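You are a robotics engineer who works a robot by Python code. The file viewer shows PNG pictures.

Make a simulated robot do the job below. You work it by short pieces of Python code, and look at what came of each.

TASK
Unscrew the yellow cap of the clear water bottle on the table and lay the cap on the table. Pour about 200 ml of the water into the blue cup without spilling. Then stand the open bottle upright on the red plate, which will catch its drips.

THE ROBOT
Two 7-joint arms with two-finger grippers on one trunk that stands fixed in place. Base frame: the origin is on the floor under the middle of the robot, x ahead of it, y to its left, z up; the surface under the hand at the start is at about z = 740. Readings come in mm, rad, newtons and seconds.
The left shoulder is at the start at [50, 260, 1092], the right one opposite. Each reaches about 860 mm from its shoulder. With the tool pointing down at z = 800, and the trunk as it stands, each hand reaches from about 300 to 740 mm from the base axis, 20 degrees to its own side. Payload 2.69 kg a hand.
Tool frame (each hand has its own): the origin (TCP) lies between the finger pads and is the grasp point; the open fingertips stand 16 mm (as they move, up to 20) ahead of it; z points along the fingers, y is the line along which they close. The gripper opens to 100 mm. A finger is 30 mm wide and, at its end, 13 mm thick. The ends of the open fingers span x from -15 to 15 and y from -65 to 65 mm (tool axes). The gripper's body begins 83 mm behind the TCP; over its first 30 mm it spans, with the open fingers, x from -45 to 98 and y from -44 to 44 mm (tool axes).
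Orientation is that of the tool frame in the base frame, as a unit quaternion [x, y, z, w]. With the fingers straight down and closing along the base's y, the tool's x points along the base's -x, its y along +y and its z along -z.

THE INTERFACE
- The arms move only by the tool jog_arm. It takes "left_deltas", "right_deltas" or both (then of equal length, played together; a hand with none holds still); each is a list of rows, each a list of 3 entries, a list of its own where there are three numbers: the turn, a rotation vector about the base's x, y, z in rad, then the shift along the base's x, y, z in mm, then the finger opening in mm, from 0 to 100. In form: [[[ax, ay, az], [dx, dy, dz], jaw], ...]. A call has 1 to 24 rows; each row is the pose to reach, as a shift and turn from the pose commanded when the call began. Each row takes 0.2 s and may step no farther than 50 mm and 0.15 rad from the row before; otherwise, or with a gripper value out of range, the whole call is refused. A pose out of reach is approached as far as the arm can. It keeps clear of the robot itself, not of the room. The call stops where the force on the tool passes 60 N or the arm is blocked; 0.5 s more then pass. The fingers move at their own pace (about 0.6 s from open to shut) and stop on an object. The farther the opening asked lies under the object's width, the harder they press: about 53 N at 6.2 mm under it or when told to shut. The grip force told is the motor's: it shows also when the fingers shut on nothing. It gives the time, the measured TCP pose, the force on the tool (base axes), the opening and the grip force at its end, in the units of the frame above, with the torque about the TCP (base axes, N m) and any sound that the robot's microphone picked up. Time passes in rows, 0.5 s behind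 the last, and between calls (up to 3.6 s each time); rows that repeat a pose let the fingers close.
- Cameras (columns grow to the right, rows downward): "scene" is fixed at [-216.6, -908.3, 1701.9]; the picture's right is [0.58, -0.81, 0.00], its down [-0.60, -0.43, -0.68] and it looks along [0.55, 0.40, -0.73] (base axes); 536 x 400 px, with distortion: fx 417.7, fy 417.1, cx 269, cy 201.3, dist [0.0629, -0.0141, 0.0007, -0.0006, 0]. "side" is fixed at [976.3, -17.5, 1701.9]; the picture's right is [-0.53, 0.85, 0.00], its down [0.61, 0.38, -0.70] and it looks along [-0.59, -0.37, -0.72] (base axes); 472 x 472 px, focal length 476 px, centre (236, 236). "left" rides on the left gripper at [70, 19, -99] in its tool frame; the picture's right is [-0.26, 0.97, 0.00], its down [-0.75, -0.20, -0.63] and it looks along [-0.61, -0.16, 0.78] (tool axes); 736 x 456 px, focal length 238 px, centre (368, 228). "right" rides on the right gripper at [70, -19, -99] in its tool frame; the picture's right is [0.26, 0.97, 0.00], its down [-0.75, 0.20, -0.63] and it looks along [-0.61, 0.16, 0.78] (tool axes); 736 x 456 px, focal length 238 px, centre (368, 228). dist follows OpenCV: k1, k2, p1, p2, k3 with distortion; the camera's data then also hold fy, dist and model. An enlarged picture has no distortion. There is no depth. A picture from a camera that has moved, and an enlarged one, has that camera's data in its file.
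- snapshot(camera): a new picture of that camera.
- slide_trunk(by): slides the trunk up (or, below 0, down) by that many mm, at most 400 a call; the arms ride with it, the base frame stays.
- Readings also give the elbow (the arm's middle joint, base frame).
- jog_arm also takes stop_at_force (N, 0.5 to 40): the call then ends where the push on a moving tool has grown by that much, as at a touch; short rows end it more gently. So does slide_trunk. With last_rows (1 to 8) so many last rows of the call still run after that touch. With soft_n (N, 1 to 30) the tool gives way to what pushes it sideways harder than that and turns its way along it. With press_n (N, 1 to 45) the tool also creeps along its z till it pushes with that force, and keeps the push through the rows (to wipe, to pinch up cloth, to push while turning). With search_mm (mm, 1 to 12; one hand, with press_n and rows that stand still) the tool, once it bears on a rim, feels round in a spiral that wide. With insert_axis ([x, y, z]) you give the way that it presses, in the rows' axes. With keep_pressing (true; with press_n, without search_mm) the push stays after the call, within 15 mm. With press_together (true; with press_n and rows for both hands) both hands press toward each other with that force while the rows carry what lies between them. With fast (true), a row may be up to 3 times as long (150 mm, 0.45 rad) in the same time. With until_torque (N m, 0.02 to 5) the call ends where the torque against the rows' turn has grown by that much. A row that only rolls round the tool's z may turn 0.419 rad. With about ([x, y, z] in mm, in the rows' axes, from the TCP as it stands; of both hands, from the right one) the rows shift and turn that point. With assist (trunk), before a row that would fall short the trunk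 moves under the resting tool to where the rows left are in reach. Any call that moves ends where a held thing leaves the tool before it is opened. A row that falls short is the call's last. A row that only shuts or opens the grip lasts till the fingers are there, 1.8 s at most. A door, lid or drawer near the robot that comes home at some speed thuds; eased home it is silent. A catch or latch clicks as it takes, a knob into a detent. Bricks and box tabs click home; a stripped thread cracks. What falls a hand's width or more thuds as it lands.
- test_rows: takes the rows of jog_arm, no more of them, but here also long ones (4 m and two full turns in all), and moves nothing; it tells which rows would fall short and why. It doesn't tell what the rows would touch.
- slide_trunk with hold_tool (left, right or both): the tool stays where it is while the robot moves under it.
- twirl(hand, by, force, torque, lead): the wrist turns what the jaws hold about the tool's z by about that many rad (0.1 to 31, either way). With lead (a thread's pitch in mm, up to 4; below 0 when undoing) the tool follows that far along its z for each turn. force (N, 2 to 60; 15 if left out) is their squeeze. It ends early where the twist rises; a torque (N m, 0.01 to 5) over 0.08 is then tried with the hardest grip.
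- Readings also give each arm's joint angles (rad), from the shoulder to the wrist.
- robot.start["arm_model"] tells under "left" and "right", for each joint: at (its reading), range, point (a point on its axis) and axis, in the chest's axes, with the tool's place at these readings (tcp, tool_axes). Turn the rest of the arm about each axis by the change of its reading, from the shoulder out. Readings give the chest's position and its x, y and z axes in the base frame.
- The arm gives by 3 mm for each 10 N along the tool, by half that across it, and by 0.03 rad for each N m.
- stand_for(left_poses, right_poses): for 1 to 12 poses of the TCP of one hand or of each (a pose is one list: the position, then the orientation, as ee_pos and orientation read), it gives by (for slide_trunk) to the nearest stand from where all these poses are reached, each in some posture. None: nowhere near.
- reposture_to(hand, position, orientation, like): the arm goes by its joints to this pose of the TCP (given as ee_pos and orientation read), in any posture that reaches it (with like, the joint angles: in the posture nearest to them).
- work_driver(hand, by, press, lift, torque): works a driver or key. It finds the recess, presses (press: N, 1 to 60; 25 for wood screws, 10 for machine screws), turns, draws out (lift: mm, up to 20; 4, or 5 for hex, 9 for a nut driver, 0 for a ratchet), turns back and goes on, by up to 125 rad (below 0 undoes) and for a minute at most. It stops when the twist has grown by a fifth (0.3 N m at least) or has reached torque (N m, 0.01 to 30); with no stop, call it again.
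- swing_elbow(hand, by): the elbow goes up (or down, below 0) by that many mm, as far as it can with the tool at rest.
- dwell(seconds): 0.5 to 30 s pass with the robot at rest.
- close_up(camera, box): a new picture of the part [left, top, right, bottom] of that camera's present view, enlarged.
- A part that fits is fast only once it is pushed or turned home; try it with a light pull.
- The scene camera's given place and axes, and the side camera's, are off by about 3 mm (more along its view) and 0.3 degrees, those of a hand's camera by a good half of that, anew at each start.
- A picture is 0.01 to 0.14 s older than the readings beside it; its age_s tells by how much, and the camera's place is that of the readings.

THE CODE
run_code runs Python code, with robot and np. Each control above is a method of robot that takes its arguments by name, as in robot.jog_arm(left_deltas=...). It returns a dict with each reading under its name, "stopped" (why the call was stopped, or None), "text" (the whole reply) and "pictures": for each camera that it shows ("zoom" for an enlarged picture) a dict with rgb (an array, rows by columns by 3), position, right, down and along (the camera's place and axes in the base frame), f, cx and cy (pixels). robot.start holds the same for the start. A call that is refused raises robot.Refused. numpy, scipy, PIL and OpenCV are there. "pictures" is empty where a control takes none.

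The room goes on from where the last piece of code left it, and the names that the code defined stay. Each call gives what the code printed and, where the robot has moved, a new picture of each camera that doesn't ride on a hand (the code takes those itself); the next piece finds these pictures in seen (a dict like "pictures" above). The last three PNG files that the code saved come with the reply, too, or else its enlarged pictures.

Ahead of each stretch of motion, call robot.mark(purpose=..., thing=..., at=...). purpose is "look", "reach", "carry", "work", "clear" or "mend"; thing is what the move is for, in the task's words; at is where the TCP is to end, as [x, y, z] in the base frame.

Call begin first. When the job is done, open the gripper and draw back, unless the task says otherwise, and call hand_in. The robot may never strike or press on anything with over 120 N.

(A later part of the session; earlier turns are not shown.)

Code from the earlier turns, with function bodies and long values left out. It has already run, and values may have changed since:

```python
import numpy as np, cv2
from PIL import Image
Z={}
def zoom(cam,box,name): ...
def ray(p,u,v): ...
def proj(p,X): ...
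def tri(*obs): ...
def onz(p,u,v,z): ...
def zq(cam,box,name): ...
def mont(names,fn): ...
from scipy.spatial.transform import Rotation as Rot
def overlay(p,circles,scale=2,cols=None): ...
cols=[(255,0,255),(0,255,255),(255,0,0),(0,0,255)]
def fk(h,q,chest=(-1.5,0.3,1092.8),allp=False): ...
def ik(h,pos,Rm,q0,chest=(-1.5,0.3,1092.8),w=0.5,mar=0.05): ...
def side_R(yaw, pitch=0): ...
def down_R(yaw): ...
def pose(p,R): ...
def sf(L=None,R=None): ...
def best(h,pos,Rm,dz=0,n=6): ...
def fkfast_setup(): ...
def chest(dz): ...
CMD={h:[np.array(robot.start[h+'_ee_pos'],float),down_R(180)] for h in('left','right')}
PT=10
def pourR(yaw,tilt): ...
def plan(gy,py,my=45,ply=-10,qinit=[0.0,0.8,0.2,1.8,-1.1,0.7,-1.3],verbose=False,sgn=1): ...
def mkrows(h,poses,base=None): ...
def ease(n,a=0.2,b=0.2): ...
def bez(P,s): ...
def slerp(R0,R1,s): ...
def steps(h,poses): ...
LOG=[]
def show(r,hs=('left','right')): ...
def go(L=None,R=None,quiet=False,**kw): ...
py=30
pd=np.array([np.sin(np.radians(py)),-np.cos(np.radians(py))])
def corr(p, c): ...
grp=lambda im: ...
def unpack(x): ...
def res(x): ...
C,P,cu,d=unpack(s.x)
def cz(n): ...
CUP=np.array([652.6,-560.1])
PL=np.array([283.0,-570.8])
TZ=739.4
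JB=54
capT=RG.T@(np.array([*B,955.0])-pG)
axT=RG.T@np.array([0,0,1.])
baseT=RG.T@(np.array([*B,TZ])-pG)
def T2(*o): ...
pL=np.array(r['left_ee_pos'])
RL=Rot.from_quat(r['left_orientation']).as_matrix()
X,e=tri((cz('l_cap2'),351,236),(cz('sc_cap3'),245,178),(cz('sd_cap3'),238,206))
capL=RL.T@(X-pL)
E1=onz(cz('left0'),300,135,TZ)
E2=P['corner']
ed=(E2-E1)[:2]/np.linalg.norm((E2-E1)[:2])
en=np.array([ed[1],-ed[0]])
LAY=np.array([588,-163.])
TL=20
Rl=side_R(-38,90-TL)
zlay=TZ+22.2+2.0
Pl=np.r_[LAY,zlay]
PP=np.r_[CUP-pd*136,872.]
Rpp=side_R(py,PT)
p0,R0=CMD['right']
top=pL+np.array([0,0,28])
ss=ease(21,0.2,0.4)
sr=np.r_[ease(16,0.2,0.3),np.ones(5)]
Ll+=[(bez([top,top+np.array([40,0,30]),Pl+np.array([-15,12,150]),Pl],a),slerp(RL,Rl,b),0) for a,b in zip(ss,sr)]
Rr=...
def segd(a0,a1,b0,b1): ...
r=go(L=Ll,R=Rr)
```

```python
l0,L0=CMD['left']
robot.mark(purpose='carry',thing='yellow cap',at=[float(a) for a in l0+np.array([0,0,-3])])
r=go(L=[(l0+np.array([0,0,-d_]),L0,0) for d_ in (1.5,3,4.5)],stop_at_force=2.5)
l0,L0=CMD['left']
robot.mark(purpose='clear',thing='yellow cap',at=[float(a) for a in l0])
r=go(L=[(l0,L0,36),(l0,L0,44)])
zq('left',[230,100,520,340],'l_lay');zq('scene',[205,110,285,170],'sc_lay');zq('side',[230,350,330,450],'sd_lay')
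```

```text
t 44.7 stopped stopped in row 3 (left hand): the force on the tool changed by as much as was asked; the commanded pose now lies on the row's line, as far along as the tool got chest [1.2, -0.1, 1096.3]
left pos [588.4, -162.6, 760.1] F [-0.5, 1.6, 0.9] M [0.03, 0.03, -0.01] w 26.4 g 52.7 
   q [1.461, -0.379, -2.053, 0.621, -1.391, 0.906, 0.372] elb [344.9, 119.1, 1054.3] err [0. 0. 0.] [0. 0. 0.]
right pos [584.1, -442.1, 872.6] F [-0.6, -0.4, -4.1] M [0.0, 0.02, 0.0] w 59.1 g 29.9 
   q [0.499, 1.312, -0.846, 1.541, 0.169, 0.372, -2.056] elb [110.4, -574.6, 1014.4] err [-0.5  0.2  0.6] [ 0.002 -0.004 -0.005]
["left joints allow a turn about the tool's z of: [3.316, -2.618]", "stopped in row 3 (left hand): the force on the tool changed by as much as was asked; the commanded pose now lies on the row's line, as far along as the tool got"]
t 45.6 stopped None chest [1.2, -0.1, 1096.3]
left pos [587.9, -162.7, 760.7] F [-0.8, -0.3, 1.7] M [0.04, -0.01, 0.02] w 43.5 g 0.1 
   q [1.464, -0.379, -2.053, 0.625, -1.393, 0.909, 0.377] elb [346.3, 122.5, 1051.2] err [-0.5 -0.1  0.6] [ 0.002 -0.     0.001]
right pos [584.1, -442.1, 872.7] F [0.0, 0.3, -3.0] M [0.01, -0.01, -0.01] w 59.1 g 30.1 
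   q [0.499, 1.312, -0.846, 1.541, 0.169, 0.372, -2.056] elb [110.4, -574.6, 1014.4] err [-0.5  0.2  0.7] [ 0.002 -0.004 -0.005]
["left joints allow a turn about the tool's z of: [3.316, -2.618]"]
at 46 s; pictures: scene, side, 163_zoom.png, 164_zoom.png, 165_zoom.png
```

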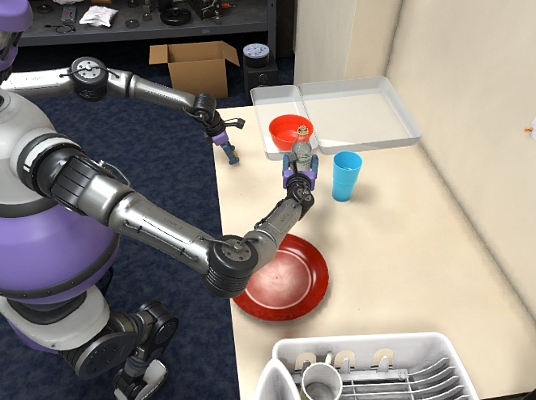

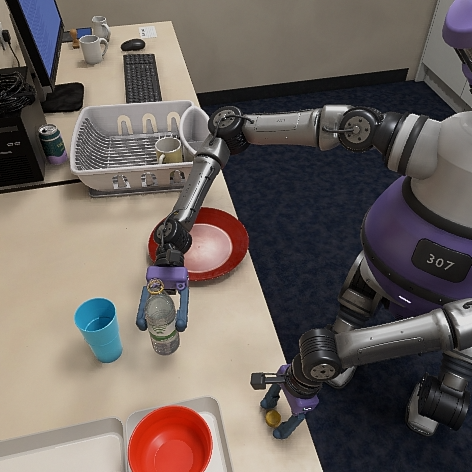

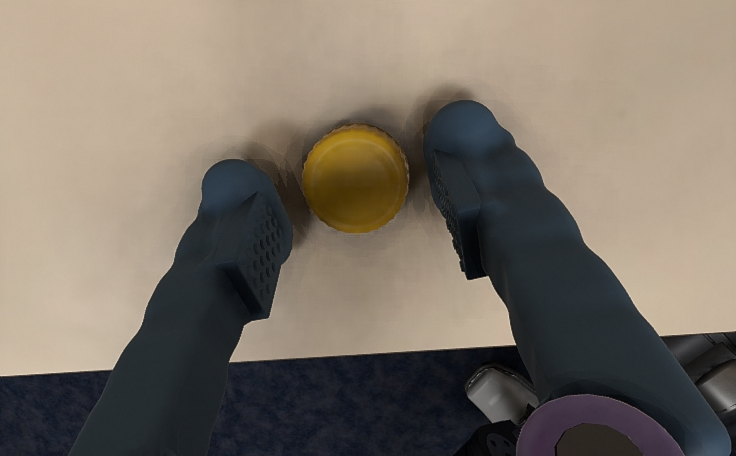

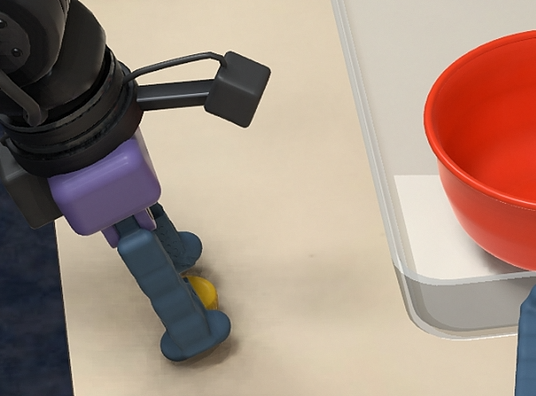

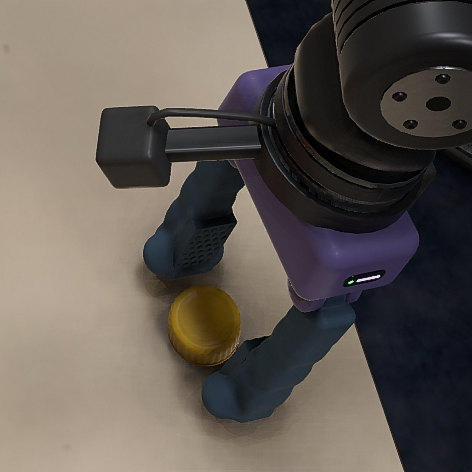

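```python
l0,L0=CMD['left']
Lh=np.array([505,-70,900.])
robot.mark(purpose='clear',thing='yellow cap',at=[float(a) for a in Lh])
Ll=[(bez([l0,l0-L0[:,2]*70,Lh],s_),L0,44+16*s_) for s_ in ease(8,0.35,0.35)]
print(steps('left',Ll))
r=go(L=Ll)
w0=robot.dwell(seconds=8);print(w0['right_mean force'],w0['left_mean force'],w0['right_moment'])
pR=np.array(w0['right_ee_pos']);RR=Rot.from_quat(w0['right_orientation']).as_matrix()
zq('scene',[275,115,345,175],'sc_m');zq('side',[120,268,195,343],'sd_m')
mo=pR+RR@(capT-axT*1.5);ax=RR@axT;print(mo,ax)
cs=[(mo,ax,12.5),(mo-ax*18,ax,15.7),(mo-ax*104,ax,31.7),(mo-ax*154,ax,31.7)]
Image.fromarray(overlay(cz('sc_m'),cs,2,cols)).save('o1.png');Image.fromarray(overlay(cz('sd_m'),cs,2,cols)).save('o2.png')
```

```text
[38.225  0.   ]
t 47.6 stopped None chest [1.3, -0.1, 1096.3]
left pos [503.3, -69.5, 902.1] F [0.3, -0.7, 0.9] M [-0.05, -0.02, 0.01] w 59.7 g 0.1 
   q [1.934, 0.058, -2.007, 1.557, -1.445, 0.935, 0.815] elb [362.2, 262.7, 1205.1] err [-1.7  0.5  2.1] [ 0.004 -0.005  0.004]
right pos [584.2, -442.0, 872.6] F [-0.5, -0.2, -4.1] M [-0.02, -0.03, 0.0] w 59.1 g 29.6 
   q [0.499, 1.312, -0.846, 1.541, 0.168, 0.372, -2.056] elb [110.4, -574.6, 1014.4] err [-0.4  0.3  0.6] [ 0.002 -0.004 -0.005]
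["left joints allow a turn about the tool's z of: [3.665, -2.269]"]
[0.18, 0.04, -4.1] [0.02, 0.04, -0.06] [0.0, 0.01, -0.03]
[ 582.859 -442.554  996.295] [-0.005 -0.001  1.   ]
at 56 s; pictures: scene, side, o1.png, o2.png
```

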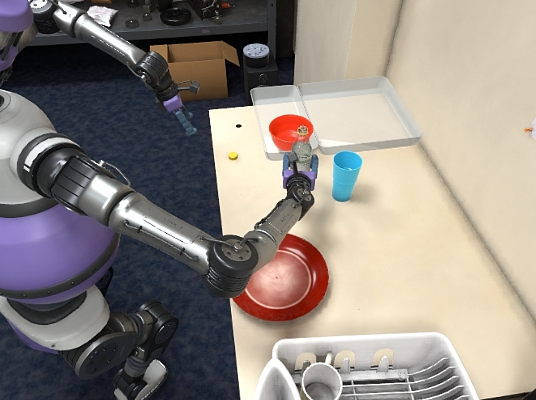

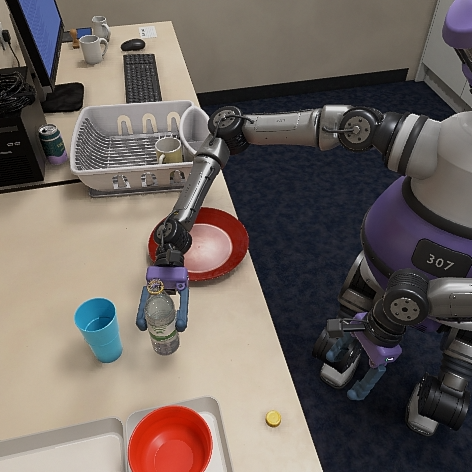

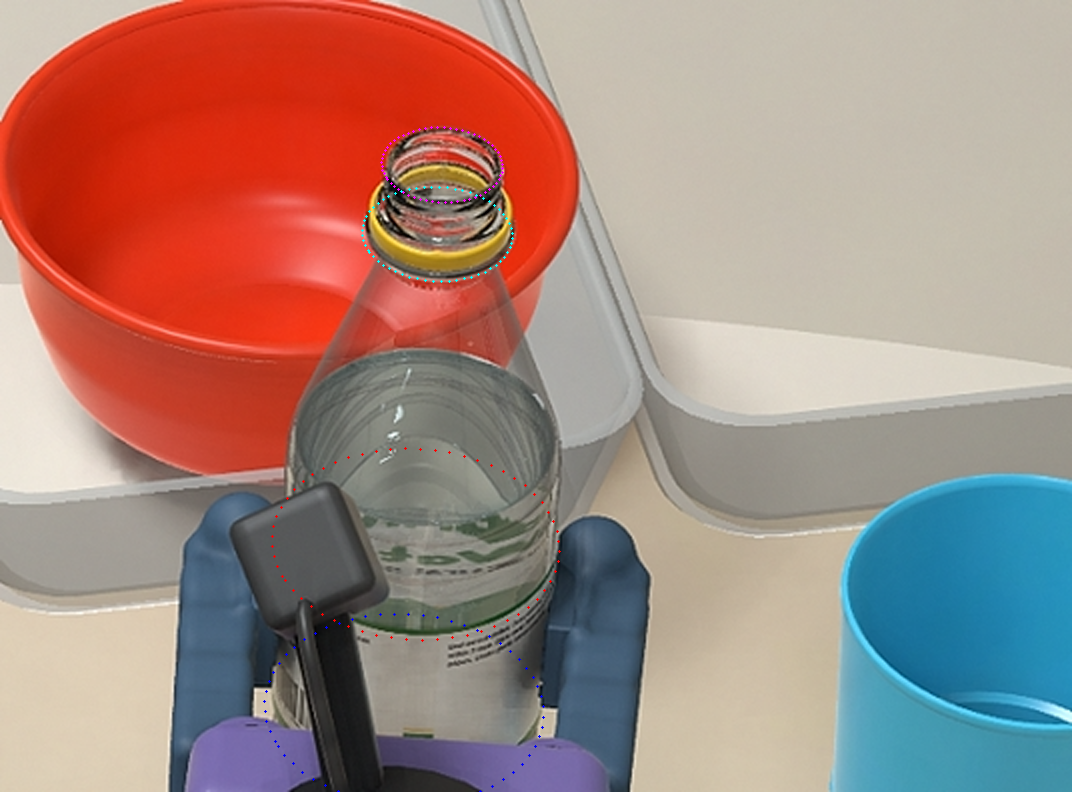

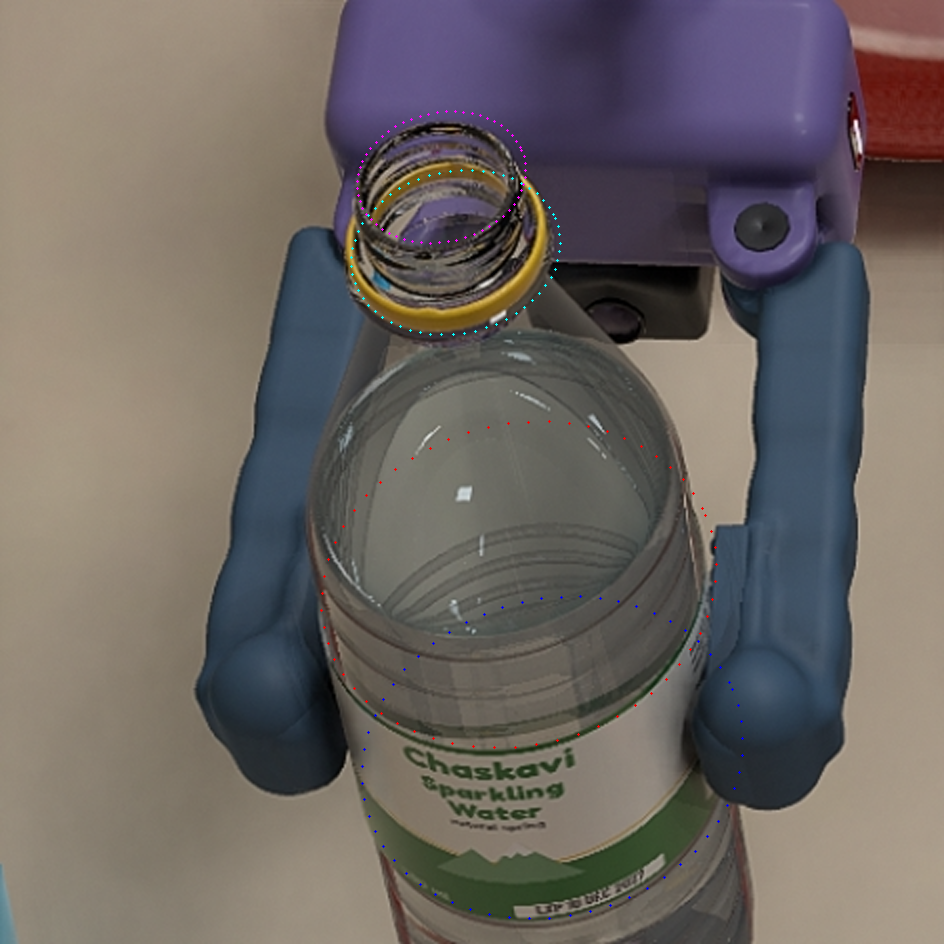

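```python
# inner profile of the bottle: height above base, radius
ps_=np.array([1.5,5,12,60,110,126,133,139,150,160,170,180,189,196,214.]);pr_=np.array([26,29.5,31,31,31,31.2,30.6,29.3,25.7,22,18,14.2,11.6,10.9,10.9])
S=np.linspace(1.5,214,851);Rr_=np.interp(S,ps_,pr_);dS=S[1]-S[0]
def vol(th,h):
    # water volume (ml) with the surface h mm above the lip's lowest inner point
    th=np.radians(th);lev=214*np.cos(th)-10.9*np.sin(th)+h
    d=np.clip((lev-S*np.cos(th))/max(np.sin(th),1e-6)/Rr_,-1,1)
    return (Rr_**2*(np.arccos(-d)+d*np.sqrt(1-d*d))).sum()*dS/1000
V0=vol(0,137.3-214);print('V0',V0,'full',vol(0,0))
for th in (55,60,65,68,70,72,74,76,78,80,81,82,83,84,85,86,87,88,90): print(th,round(V0-vol(th,0)),end=' | ')
# cup: inner radius 28.2 at the floor (3 mm), 34.5 below the step at 84 mm
hh=np.linspace(0,84,85);rc=28.3+(34.8-28.3)*hh/84;Vc=np.cumsum(np.pi*rc**2)/1000
print();print([(v,round(float(np.interp(v,Vc,hh))+3,1)) for v in(150,180,200,220)])
zq('side',[65,285,135,355],'sd_cup0')
Image.fromarray(overlay(cz('sd_cup0'),[(*CUP,887,42),(*CUP,TZ+85,35.3),(*CUP,TZ+68,33.3),(*CUP,TZ+55,32.3)],2,cols)).save('o1.png')
Image.fromarray(overlay(cz('r_cup'),[(*CUP,887,42),(*CUP,TZ+85,38.3),(*CUP,TZ+80,35.8),(*CUP,TZ+40,32.8),(*CUP,TZ+1,29.7)],2,cols)).save('o2.png')
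```

```text
V0 406.83141350321614 full 490.35736936005685
55 -77 | 60 -75 | 65 -67 | 68 -58 | 70 -49 | 72 -38 | 74 -24 | 76 -6 | 78 20 | 80 55 | 81 75 | 82 96 | 83 119 | 84 141 | 85 164 | 86 188 | 87 211 | 88 234 | 90 278 | 
[(150, 54.0), (180, 63.0), (200, 68.8), (220, 74.4)]
at 56 s; pictures: o1.png, o2.png
```

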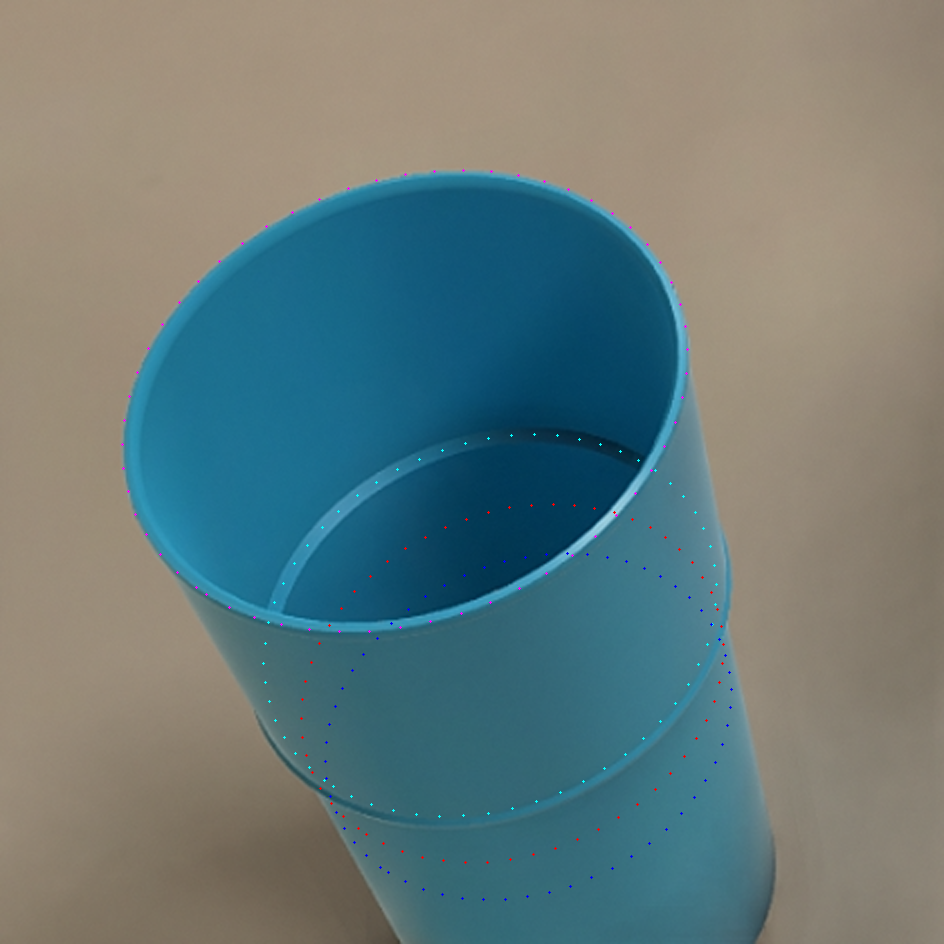

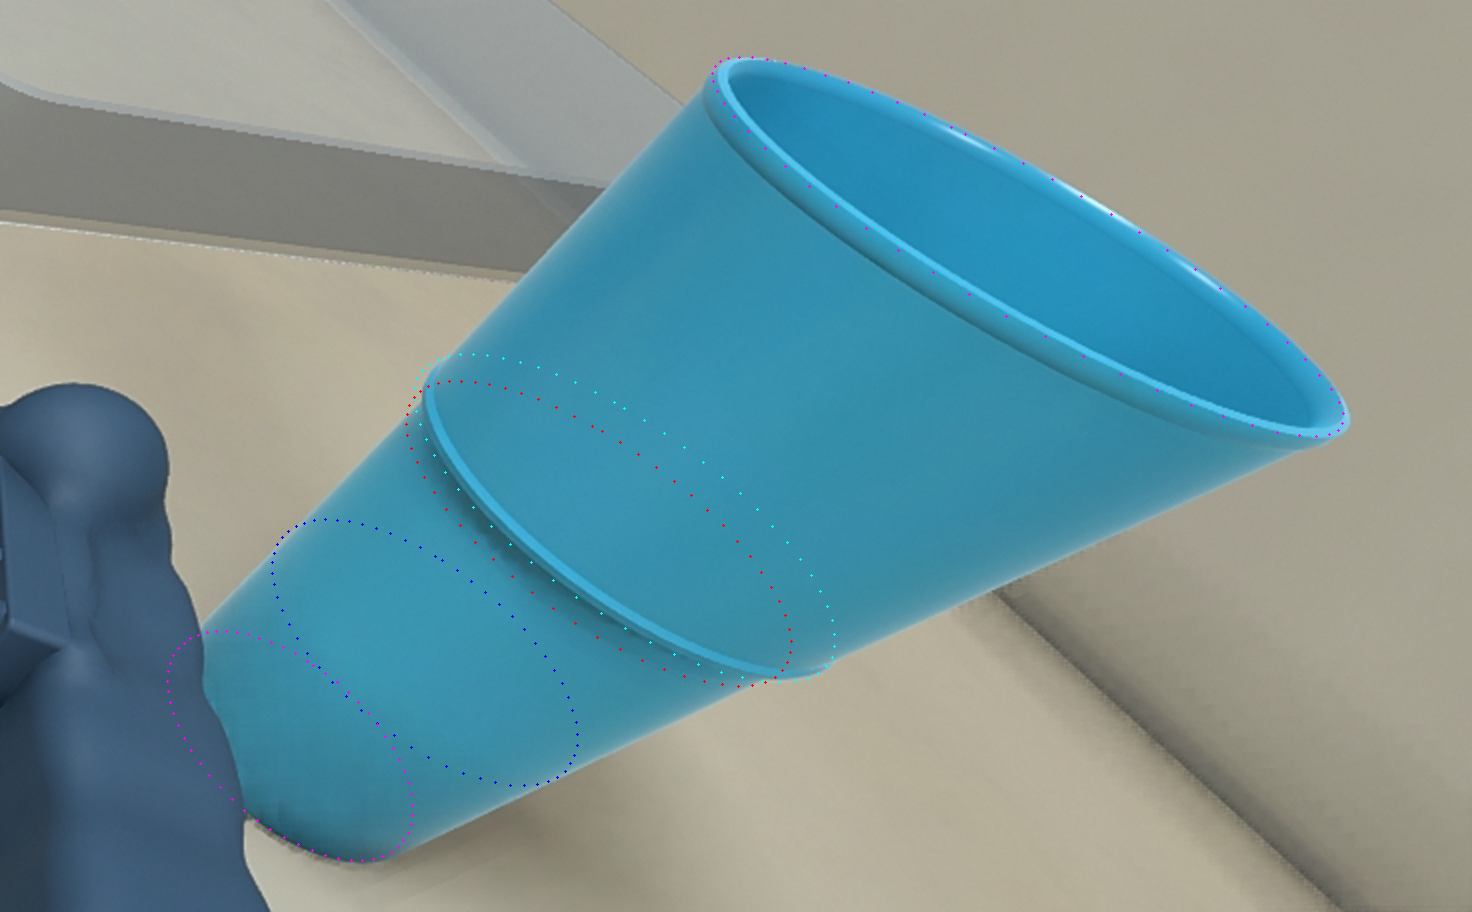

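```python
pd3=np.r_[pd,0];mouthT=capT-axT*2.0+Rpp.T@np.array([0.8,0.5,0]);lipT=mouthT+12.5*(Rpp.T@pd3)
def lipz(th): return 887+np.interp(th,[70,78,86,92],[28,22.5,16.5,15])
def ppose(th):
    R=pourR(py,th);lip=np.r_[CUP-pd*8,lipz(th)]
    return lip-R@lipT,R
dd=np.array([0,14,17,19,21,25,34,44,54,64,75,86,214.]);ro=np.array([12.5,13.8,15.5,16,13,13,15.2,19.2,23.2,26.8,30.3,32.2,32.2])
def clear(p,R):
    t=np.linspace(0,2*np.pi,90);rim=np.stack([CUP[0]+42*np.cos(t),CUP[1]+42*np.sin(t),887+0*t],1)
    m=p+R@mouthT;a=R@axT;v=rim-m;d=-(v@a);rr=np.linalg.norm(v+d[:,None]*a,axis=1)
    dq=np.linspace(0,214,215);rq=np.interp(dq,dd,ro)
    return np.hypot(d[:,None]-dq,rr[:,None]-rq).min()
p0,R0=CMD['right'];p70,R70=ppose(70)
tilt1=[(p0+(p70-p0)*s_,pourR(py,70*s_),JB) for s_ in ease(16,0.25,0.55)]
print(steps('right',tilt1),[round(clear(p,R),1) for p,R,j in tilt1],[round(clear(*ppose(t)),1) for t in(74,78,82,86,90)],p70)
tx=robot.test_rows(right_deltas=mkrows('right',tilt1+[(*ppose(t),JB) for t in(76,82,86,90)]))['text'];print(tx)
def lipview(r):
    pR=np.array(r['right_ee_pos']);RR=Rot.from_quat(r['right_orientation']).as_matrix()
    mo=pR+RR@mouthT;ax=RR@axT;lp=pR+RR@lipT
    print('tilt',round(np.degrees(np.arccos(ax[2])),2),'lip-cup',(lp-np.r_[CUP,887]).round(1))
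    zq('scene',[300,125,380,195],'sc_p');zq('side',[60,265,160,365],'sd_p')
    cs=[(mo,ax,12.5),(mo-ax*18,ax,15.7)]
    Image.fromarray(overlay(cz('sc_p'),cs,2,cols)).save('o1.png');Image.fromarray(overlay(cz('sd_p'),cs,2,cols)).save('o2.png')
if tx.startswith('every'):
    robot.mark(purpose='work',thing='pour water into the blue cup',at=[float(a) for a in ppose(86)[0]])
    r=go(R=tilt1);lipview(r)
```

```text
[1.537 0.127] [np.float64(61.6), np.float64(60.4), np.float64(58.1), np.float64(54.1), np.float64(49.2), np.float64(44.3), np.float64(38.9), np.float64(33.6), np.float64(28.3), np.float64(23.4), np.float64(19.0), np.float64(15.3), np.float64(12.3), np.float64(10.1), np.float64(8.7), np.float64(8.3)] [np.float64(9.2), np.float64(9.9), np.float64(10.1), np.float64(10.1), np.float64(11.8)] [ 588.526 -449.342  884.366]
every row is in reach
t 59.2 stopped None chest [1.3, -0.2, 1096.3]
left pos [503.5, -69.9, 901.9] F [0.0, 0.6, 0.7] M [0.01, -0.02, 0.01] w 59.7 g 0.0 
   q [1.934, 0.056, -2.005, 1.553, -1.443, 0.937, 0.812] elb [363.9, 259.7, 1206.7] err [-1.5  0.1  1.9] [ 0.008 -0.002  0.002]
right pos [589.7, -449.0, 884.8] F [0.4, -0.4, -4.0] M [-0.05, -0.04, 0.01] w 59.2 g 30.7 
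   q [0.747, 1.276, -1.114, 1.342, 0.227, 0.702, -0.862] elb [133.4, -571.2, 1017.8] err [1.2 0.3 0.4] [-0.005  0.006 -0.002]
["right joints allow a turn about the tool's z of: [4.189, -2.793]"]
tilt 69.82 lip-cup [-2.9  7.3 28.6]
at 60 s; pictures: scene, side, o1.png, o2.png
```

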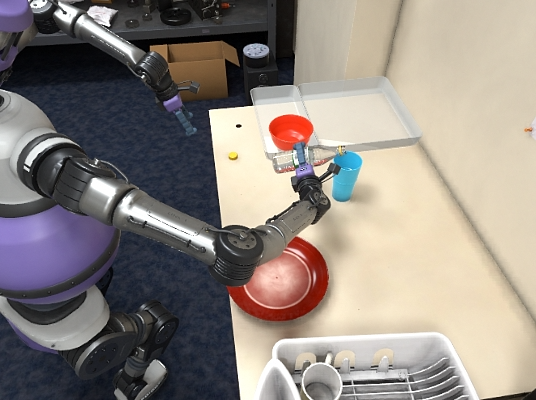

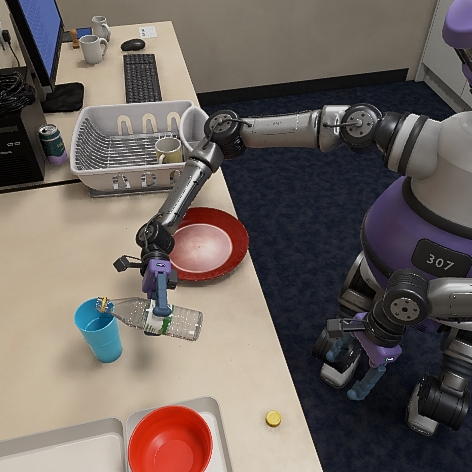

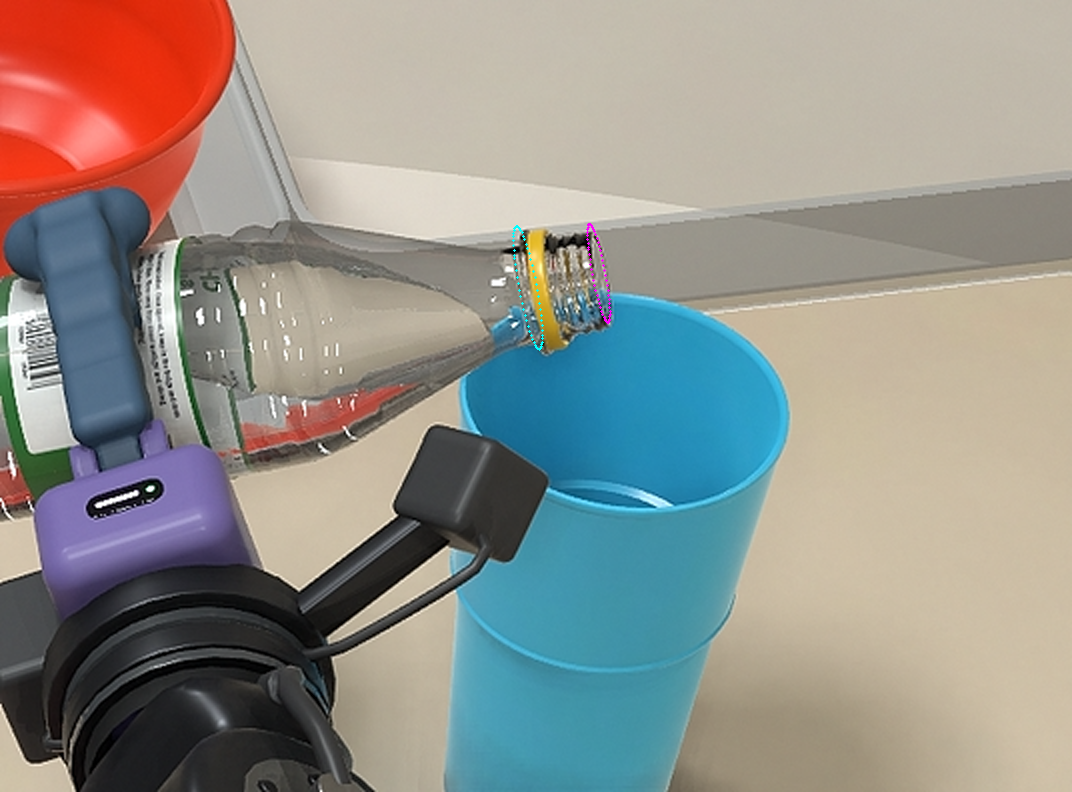

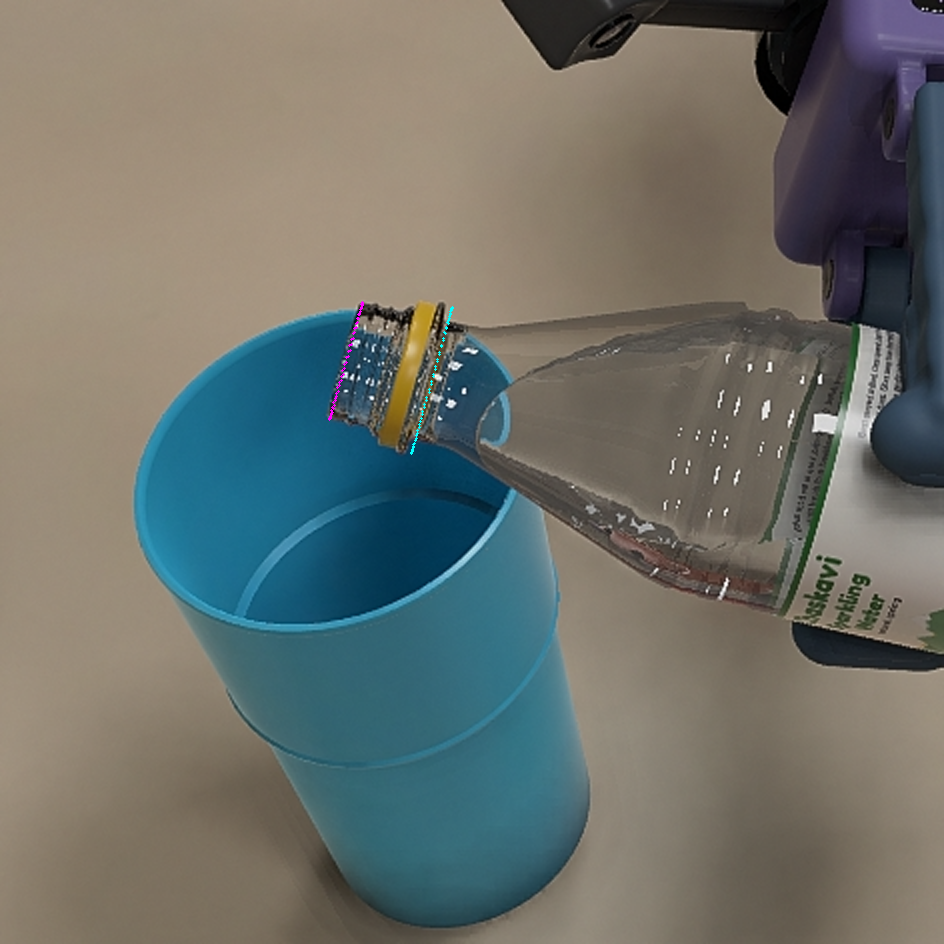

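```python
w1=robot.dwell(seconds=5);print('baseline',w1['right_mean force'],w1['right_moment'],w1['time_s'])
W0=(4.10*8+4.12*3-w1['right_mean force'][2]*5)/16
def tiltof(r): return float(np.degrees(np.arccos((Rot.from_quat(r['right_orientation']).as_matrix()@axT)[2])))
HIST=[];shots=[]
def note(r,pic=True):
    f=r.get('right_mean force',r['right_ft_force'])
    HIST.append((r['time_s'],tiltof(r),f[2]))
    print(r['time_s'],'tilt',round(tiltof(r),2),'F',f,'mean' if 'right_mean force' in r else '','out ml',round((W0+f[2])/9.81*1000),'M',r['right_moment'],r['stopped'],[l for l in r['text'].split('\n') if 'sound' in l.lower() or 'hear' in l.lower()])
    if pic: shots.append(zq('side',[65,280,135,350],'sd_t%d'%len(shots)))
thA=np.r_[70.8,72.4,74,75.2,np.linspace(76,82.5,20)]
r=go(R=[(*ppose(t),JB) for t in thA],quiet=True);note(r)
if not r['stopped'] and (W0+r['right_ft_force'][2])<2.6:
    thB=np.linspace(82.5,86,12)[1:]
    r=go(R=[(*ppose(t),JB) for t in thB],quiet=True);note(r)
    for k in range(2):
        r=robot.dwell(seconds=1.5);note(r)
Image.fromarray(np.vstack([np.hstack([s_['rgb'] for s_ in shots[:2]]),np.hstack([s_['rgb'] for s_ in shots[-2:]])])).save('o3.png')
zq('scene',[300,125,380,215],'sc_p');Image.fromarray(Z['sc_p']['rgb']).save('o1.png')
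```

```text
baseline [-0.03, 0.1, -4.13] [0.0, -0.04, 0.02] 64.7
69.7 tilt 82.11 F [-0.3, 0.9, -3.4]  out ml 73 M [0.0, 0.0, 0.01] None []
72.9 tilt 86.02 F [0.1, 0.2, -2.5]  out ml 164 M [-0.04, 0.01, -0.01] None []
74.9 tilt 86.02 F [-0.11, -0.01, -2.78] mean out ml 136 M [0.01, -0.02, -0.01] None []
76.9 tilt 86.02 F [0.25, -0.17, -2.71] mean out ml 143 M [-0.03, -0.01, 0.01] None []
at 78 s; pictures: scene, side, o3.png, o1.png
```

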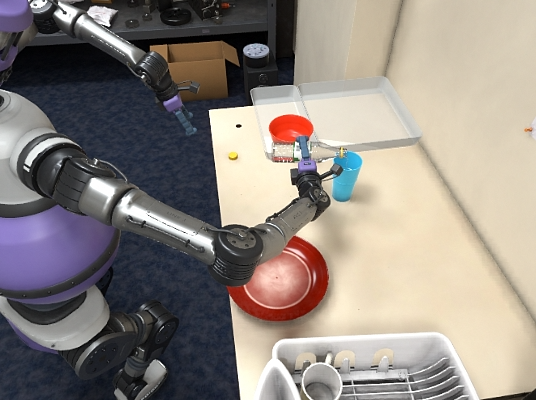

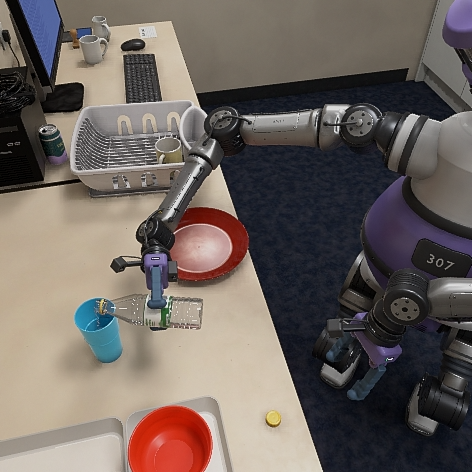

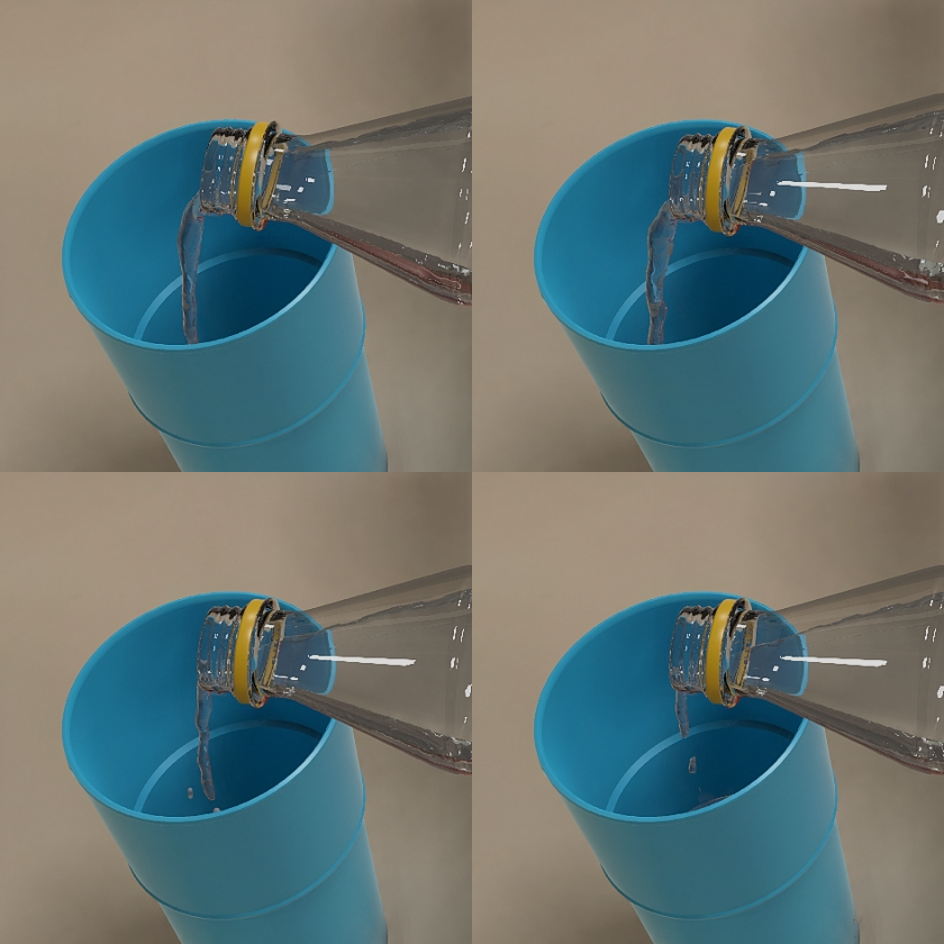

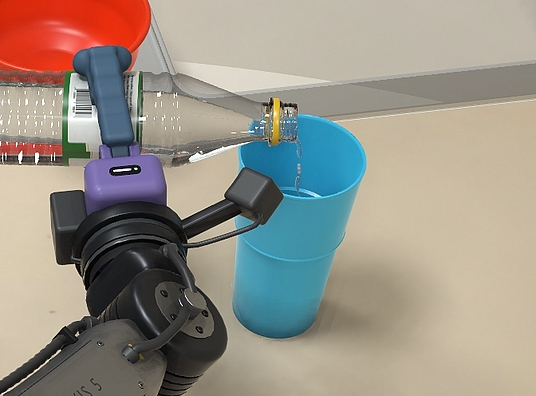

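```python
r=robot.dwell(seconds=3);note(r,False)
def rin(h): return 28.0+(33.9-28.0)*h/82
def cupvol(h):
    x=np.linspace(2.5,h,200);return float(np.trapezoid(np.pi*rin(x)**2,x)/1000)
def levelpic(name,hs=(55,60,65,70,75)):
    p=zq('side',[78,296,122,340],name)
    im=overlay(cz(name),[(*CUP,TZ+h,rin(h)) for h in hs],2,cols+[(255,255,0)])
    raw=cv2.resize(p['rgb'],None,fx=2,fy=2,interpolation=cv2.INTER_CUBIC)
    g=lambda a:np.clip(255*(a/255.)**0.6,0,255).astype(np.uint8)
    Image.fromarray(np.hstack([g(raw)[250:800,150:850],g(im)[250:800,150:850]])).save('lev.png')
levelpic('lv1');print([(h,round(cupvol(h))) for h in(55,60,65,70,75)])
```

```text
85.4 tilt 86.02 F [-0.12, -0.03, -2.53] mean out ml 161 M [-0.01, -0.01, -0.01] None []
[(55, 149), (60, 166), (65, 182), (70, 199), (75, 216)]
at 86 s; pictures: scene, side, lev.png
```

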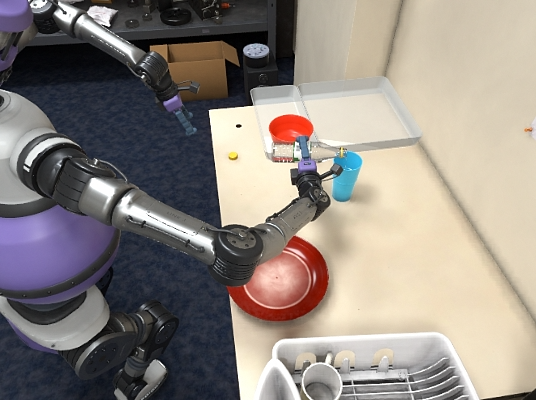

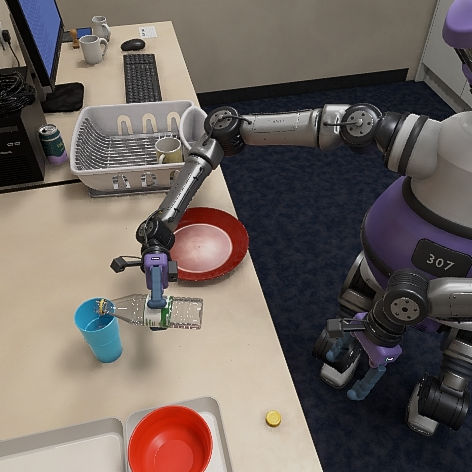

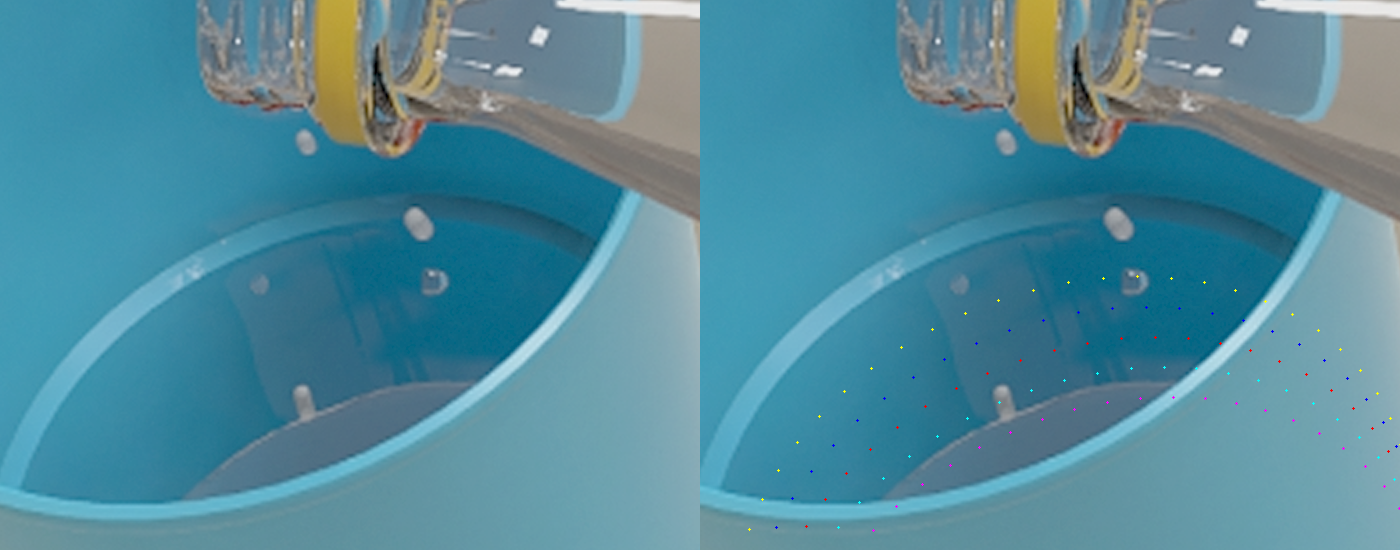

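```python
from scipy.ndimage import map_coordinates, gaussian_filter1d
def level(name):
    p=cz(name);im=p['rgb'].astype(float);rat=im[...,0]/(im[...,2]+1)
    hs=np.arange(53,81,0.2);out=[]
    for az in np.radians(np.arange(205,262,4)):
        X=np.stack([CUP[0]+rin(hs)*np.cos(az),CUP[1]+rin(hs)*np.sin(az),TZ+hs],1);uv=proj(p,X)
        v=map_coordinates(rat,[uv[:,1],uv[:,0]],order=1)
        # leave out what the near rim hides
        c=np.array(p['position']);Y=X+(c-X)*((887-X[:,2])/(c[2]-X[:,2]))[:,None]
        vis=np.hypot(*(Y[:,:2]-CUP).T)<38.5
        d=-gaussian_filter1d(v,3,order=1);d[~vis]=0
        if d.max()>0.008: out.append(hs[d.argmax()])
    return (float(np.median(out)) if len(out)>=4 else None),out
h0,o=level('lv1');print(h0,np.round(o,1))
LV=[]
if h0 is not None and 56<h0<60:
    r=go(R=[(*ppose(t),JB) for t in (86.4,87.2,88.0,88.6,89.0)],quiet=True);note(r,False);t0=r['time_s']
    for k in range(14):
        nm='lp%d'%k;rz=robot.close_up(camera='side',box=[78,296,122,340]);Z[nm]=rz['pictures']['zoom'];Z[nm]['cam']='side'
        h,o=level(nm);V=cupvol(h) if h else None;LV.append((r['time_s'],h,V));print(r['time_s'],rz.get('time_s'),h,V,len(o))
        if (V is not None and V>=193) or r['time_s']-t0>5.5: break
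        r=robot.dwell(seconds=0.5)
    r=go(R=[(*ppose(t),JB) for t in (86,81,76,72.5,70.6,70)],quiet=True);note(r,False)
    r=robot.dwell(seconds=5);note(r,False)
    levelpic('lv2');h,o=level('lv2');print(h,cupvol(h))
```

```text
58.200000000000074 [61.4 76.4 58.  58.2 58.2 58.2 58.  57.8 62.6 58.  58.2 58.2 58.  57.8]
91.3 tilt 88.71 F [0.4, -0.3, -3.1]  out ml 103 M [0.0, -0.02, 0.0] None []
91.3 None 62.00000000000013 172.13072900396796 15
92.4 None 66.40000000000019 186.83875841042394 15
93.5 None 69.20000000000023 196.3476060636422 15
95.4 tilt 70.07 F [0.0, -0.6, -3.1]  out ml 103 M [-0.02, -0.06, -0.02] None []
100.6 tilt 70.26 F [0.07, 0.02, -2.24] mean out ml 191 M [-0.01, -0.04, -0.01] None []
71.00000000000026 202.5221162220651
at 101 s; pictures: scene, side, lev.png
```

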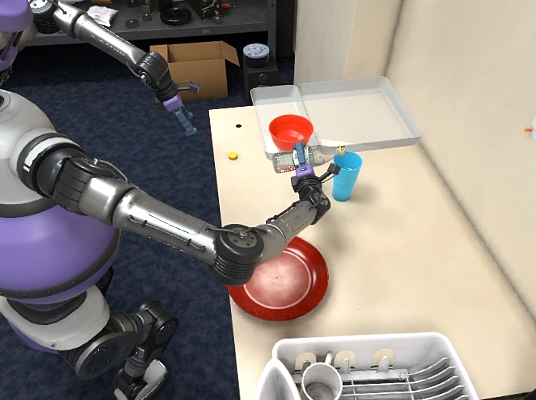

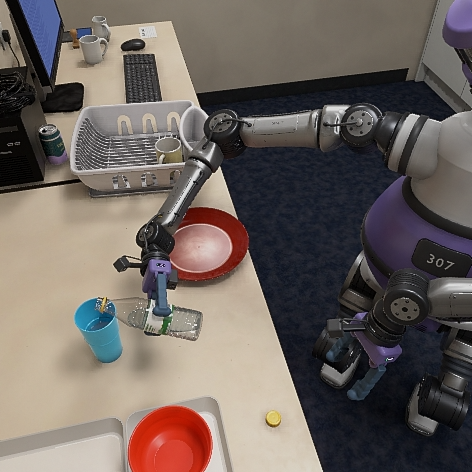

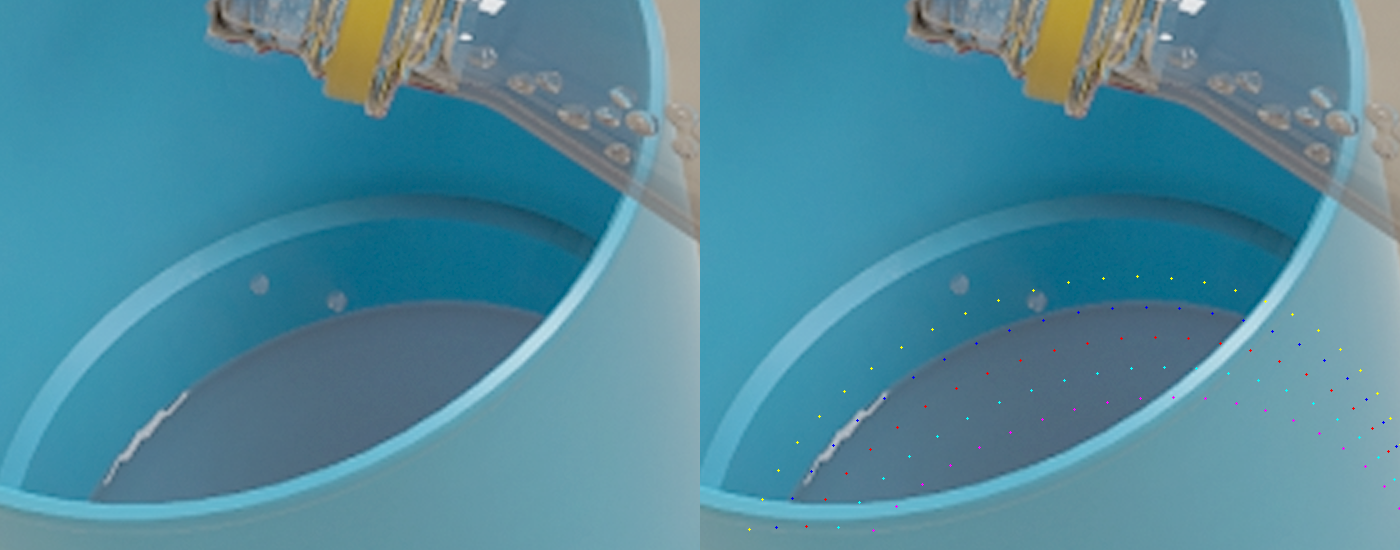

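```python
p0,R0=CMD['right']
def to_plate(ply):
    Rp=side_R(ply,PT);off=Rp@baseT
    Pp=np.r_[PL,P['dot'][2]]-off
    above=Pp+np.array([0,0,9])
    st=np.r_[ease(14,0.25,0.45),np.ones(10)];sp=np.r_[np.zeros(4),ease(20,0.3,0.45)]
    ctrl=[p0,p0+np.array([-90,0,10]),above+np.array([60,15,75]),above+np.array([0,0,55]),above]
    rows=[]
    for a,b in zip(st,sp):
        yaw=py+(ply-py)*b
        rows.append((bez(ctrl,b),pourR(yaw,70*(1-a)),JB))
    return rows,Pp,Rp
for ply in (-4,0,4,8):
    rows,Pp,Rp=to_plate(ply)
    ah=np.array([np.cos(np.radians(ply)),np.sin(np.radians(ply)),0])
    tail=[(Pp,Rp,JB),(Pp-ah*40+np.array([0,0,8]),Rp,100),(Pp-ah*80+np.array([0,0,35]),Rp,100),(Pp-ah*95+np.array([0,0,70]),Rp,100)]
    print(ply,steps('right',rows),robot.test_rows(right_deltas=mkrows('right',rows))['text'][:100],'|',robot.test_rows(right_deltas=mkrows('right',rows[1::2]+tail))['text'][:160])
rows,Pp,Rp=to_plate(2)
for p,R,j in rows[::2]+rows[-1:]:
    b=p+R@baseT;print(p.round(),'base',b.round(),'from plate centre',round(np.linalg.norm(b[:2]-PL)),'cup clear',round(clear(p,R)),'wrist',(p-205*R[:,2]).round())
```

```text
-4 [38.889  0.136] every row is in reach | every row is in reach
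0 [38.886  0.135] every row is in reach | every row is in reach
4 [38.885  0.135] every row is in reach | every row is in reach
8 [38.883  0.135] every row is in reach | every row is in reach
[ 589. -449.  884.] base [ 546. -377.  852.] from plate centre 327 cup clear 10 wrist [ 430. -579.  897.]
[ 589. -449.  884.] base [ 549. -382.  839.] from plate centre 326 cup clear 19 wrist [ 429. -577.  902.]
[ 586. -449.  885.] base [ 554. -394.  821.] from plate centre 323 cup clear 33 wrist [ 423. -572.  910.]
[ 566. -451.  887.] base [ 544. -413.  808.] from plate centre 305 cup clear 54 wrist [ 396. -563.  918.]
[ 520. -464.  892.] base [ 510. -443.  805.] from plate centre 260 cup clear 87 wrist [ 342. -558.  927.]
[ 452. -492.  899.] base [ 448. -484.  809.] from plate centre 187 cup clear 138 wrist [ 265. -567.  934.]
[ 386. -524.  901.] base [ 385. -523.  810.] from plate centre 113 cup clear 195 wrist [ 193. -581.  936.]
[ 334. -549.  894.] base [ 333. -550.  804.] from plate centre 54 cup clear 245 wrist [ 136. -592.  930.]
[ 302. -564.  881.] base [ 301. -564.  790.] from plate centre 19 cup clear 277 wrist [ 102. -592.  916.]
[ 288. -569.  865.] base [ 288. -569.  774.] from plate centre 5 cup clear 290 wrist [  87. -587.  900.]
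[ 284. -571.  851.] base [ 284. -571.  761.] from plate centre 1 cup clear 294 wrist [  83. -581.  887.]
[ 284. -571.  844.] base [ 283. -571.  753.] from plate centre 0 cup clear 295 wrist [  82. -578.  879.]
[ 284. -571.  843.] base [ 283. -571.  752.] from plate centre 0 cup clear 295 wrist [  82. -578.  878.]
at 101 s; pictures: scene, side
```

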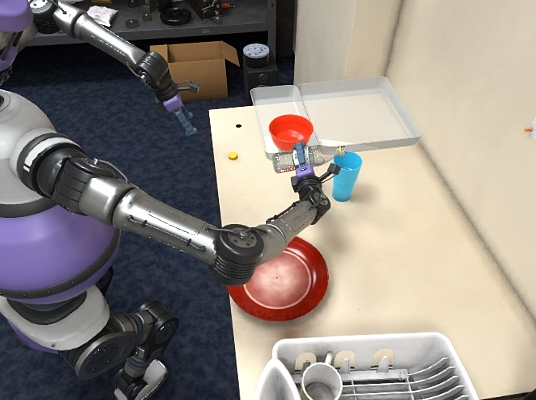

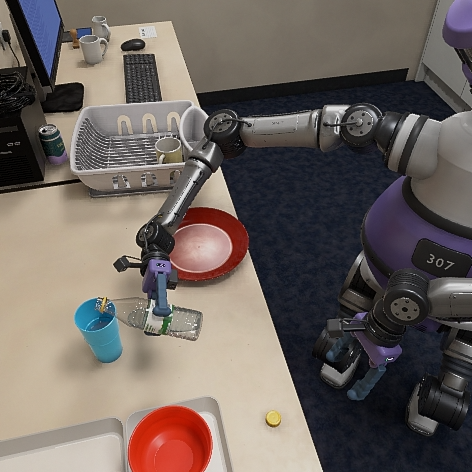

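```python
rows,Pp,Rp=to_plate(0)
robot.mark(purpose='carry',thing='open bottle to the red plate',at=[float(a) for a in Pp])
r=go(R=rows)
pR=np.array(r['right_ee_pos']);RR=Rot.from_quat(r['right_orientation']).as_matrix();print('axis',RR@axT,'base',pR+RR@baseT)
zq('side',[140,170,260,290],'sd_pl')
b=pR+RR@baseT;ax=RR@axT
Image.fromarray(overlay(cz('sd_pl'),[(b+ax*3,ax,30),(pR+RR@mouthT,ax,12.5)],2,cols)).save('o1.png')
p=robot.snapshot(camera='right')['pictures']['right'];p['cam']='right';Z['r_pl']=p;Image.fromarray(p['rgb']).save('o2.png')
```

```text
t 105.9 stopped None chest [-0.3, 0.0, 1099.3]
left pos [503.1, -69.7, 902.1] F [-0.3, 0.2, 0.4] M [0.01, -0.01, -0.02] w 59.7 g 0.1 
   q [1.937, 0.049, -2.021, 1.553, -1.436, 0.922, 0.813] elb [361.6, 257.7, 1205.1] err [-1.9  0.3  2.1] [ 0.008 -0.002  0.002]
right pos [283.6, -569.6, 843.1] F [-0.4, 0.4, -2.1] M [0.01, -0.03, 0.0] w 58.9 g 29.6 
   q [1.478, 2.239, -2.323, 2.012, 1.025, 0.592, -3.012] elb [-144.0, -527.5, 1104.8] err [-0.2  1.1  0.2] [-0.002 -0.003 -0.001]
["right joints allow a turn about the tool's z of: [6.109, -0.873]"]
axis [-0.003  0.003  1.   ] base [ 283.103 -569.848  752.698]
at 106 s; pictures: scene, side, o1.png, o2.png
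```

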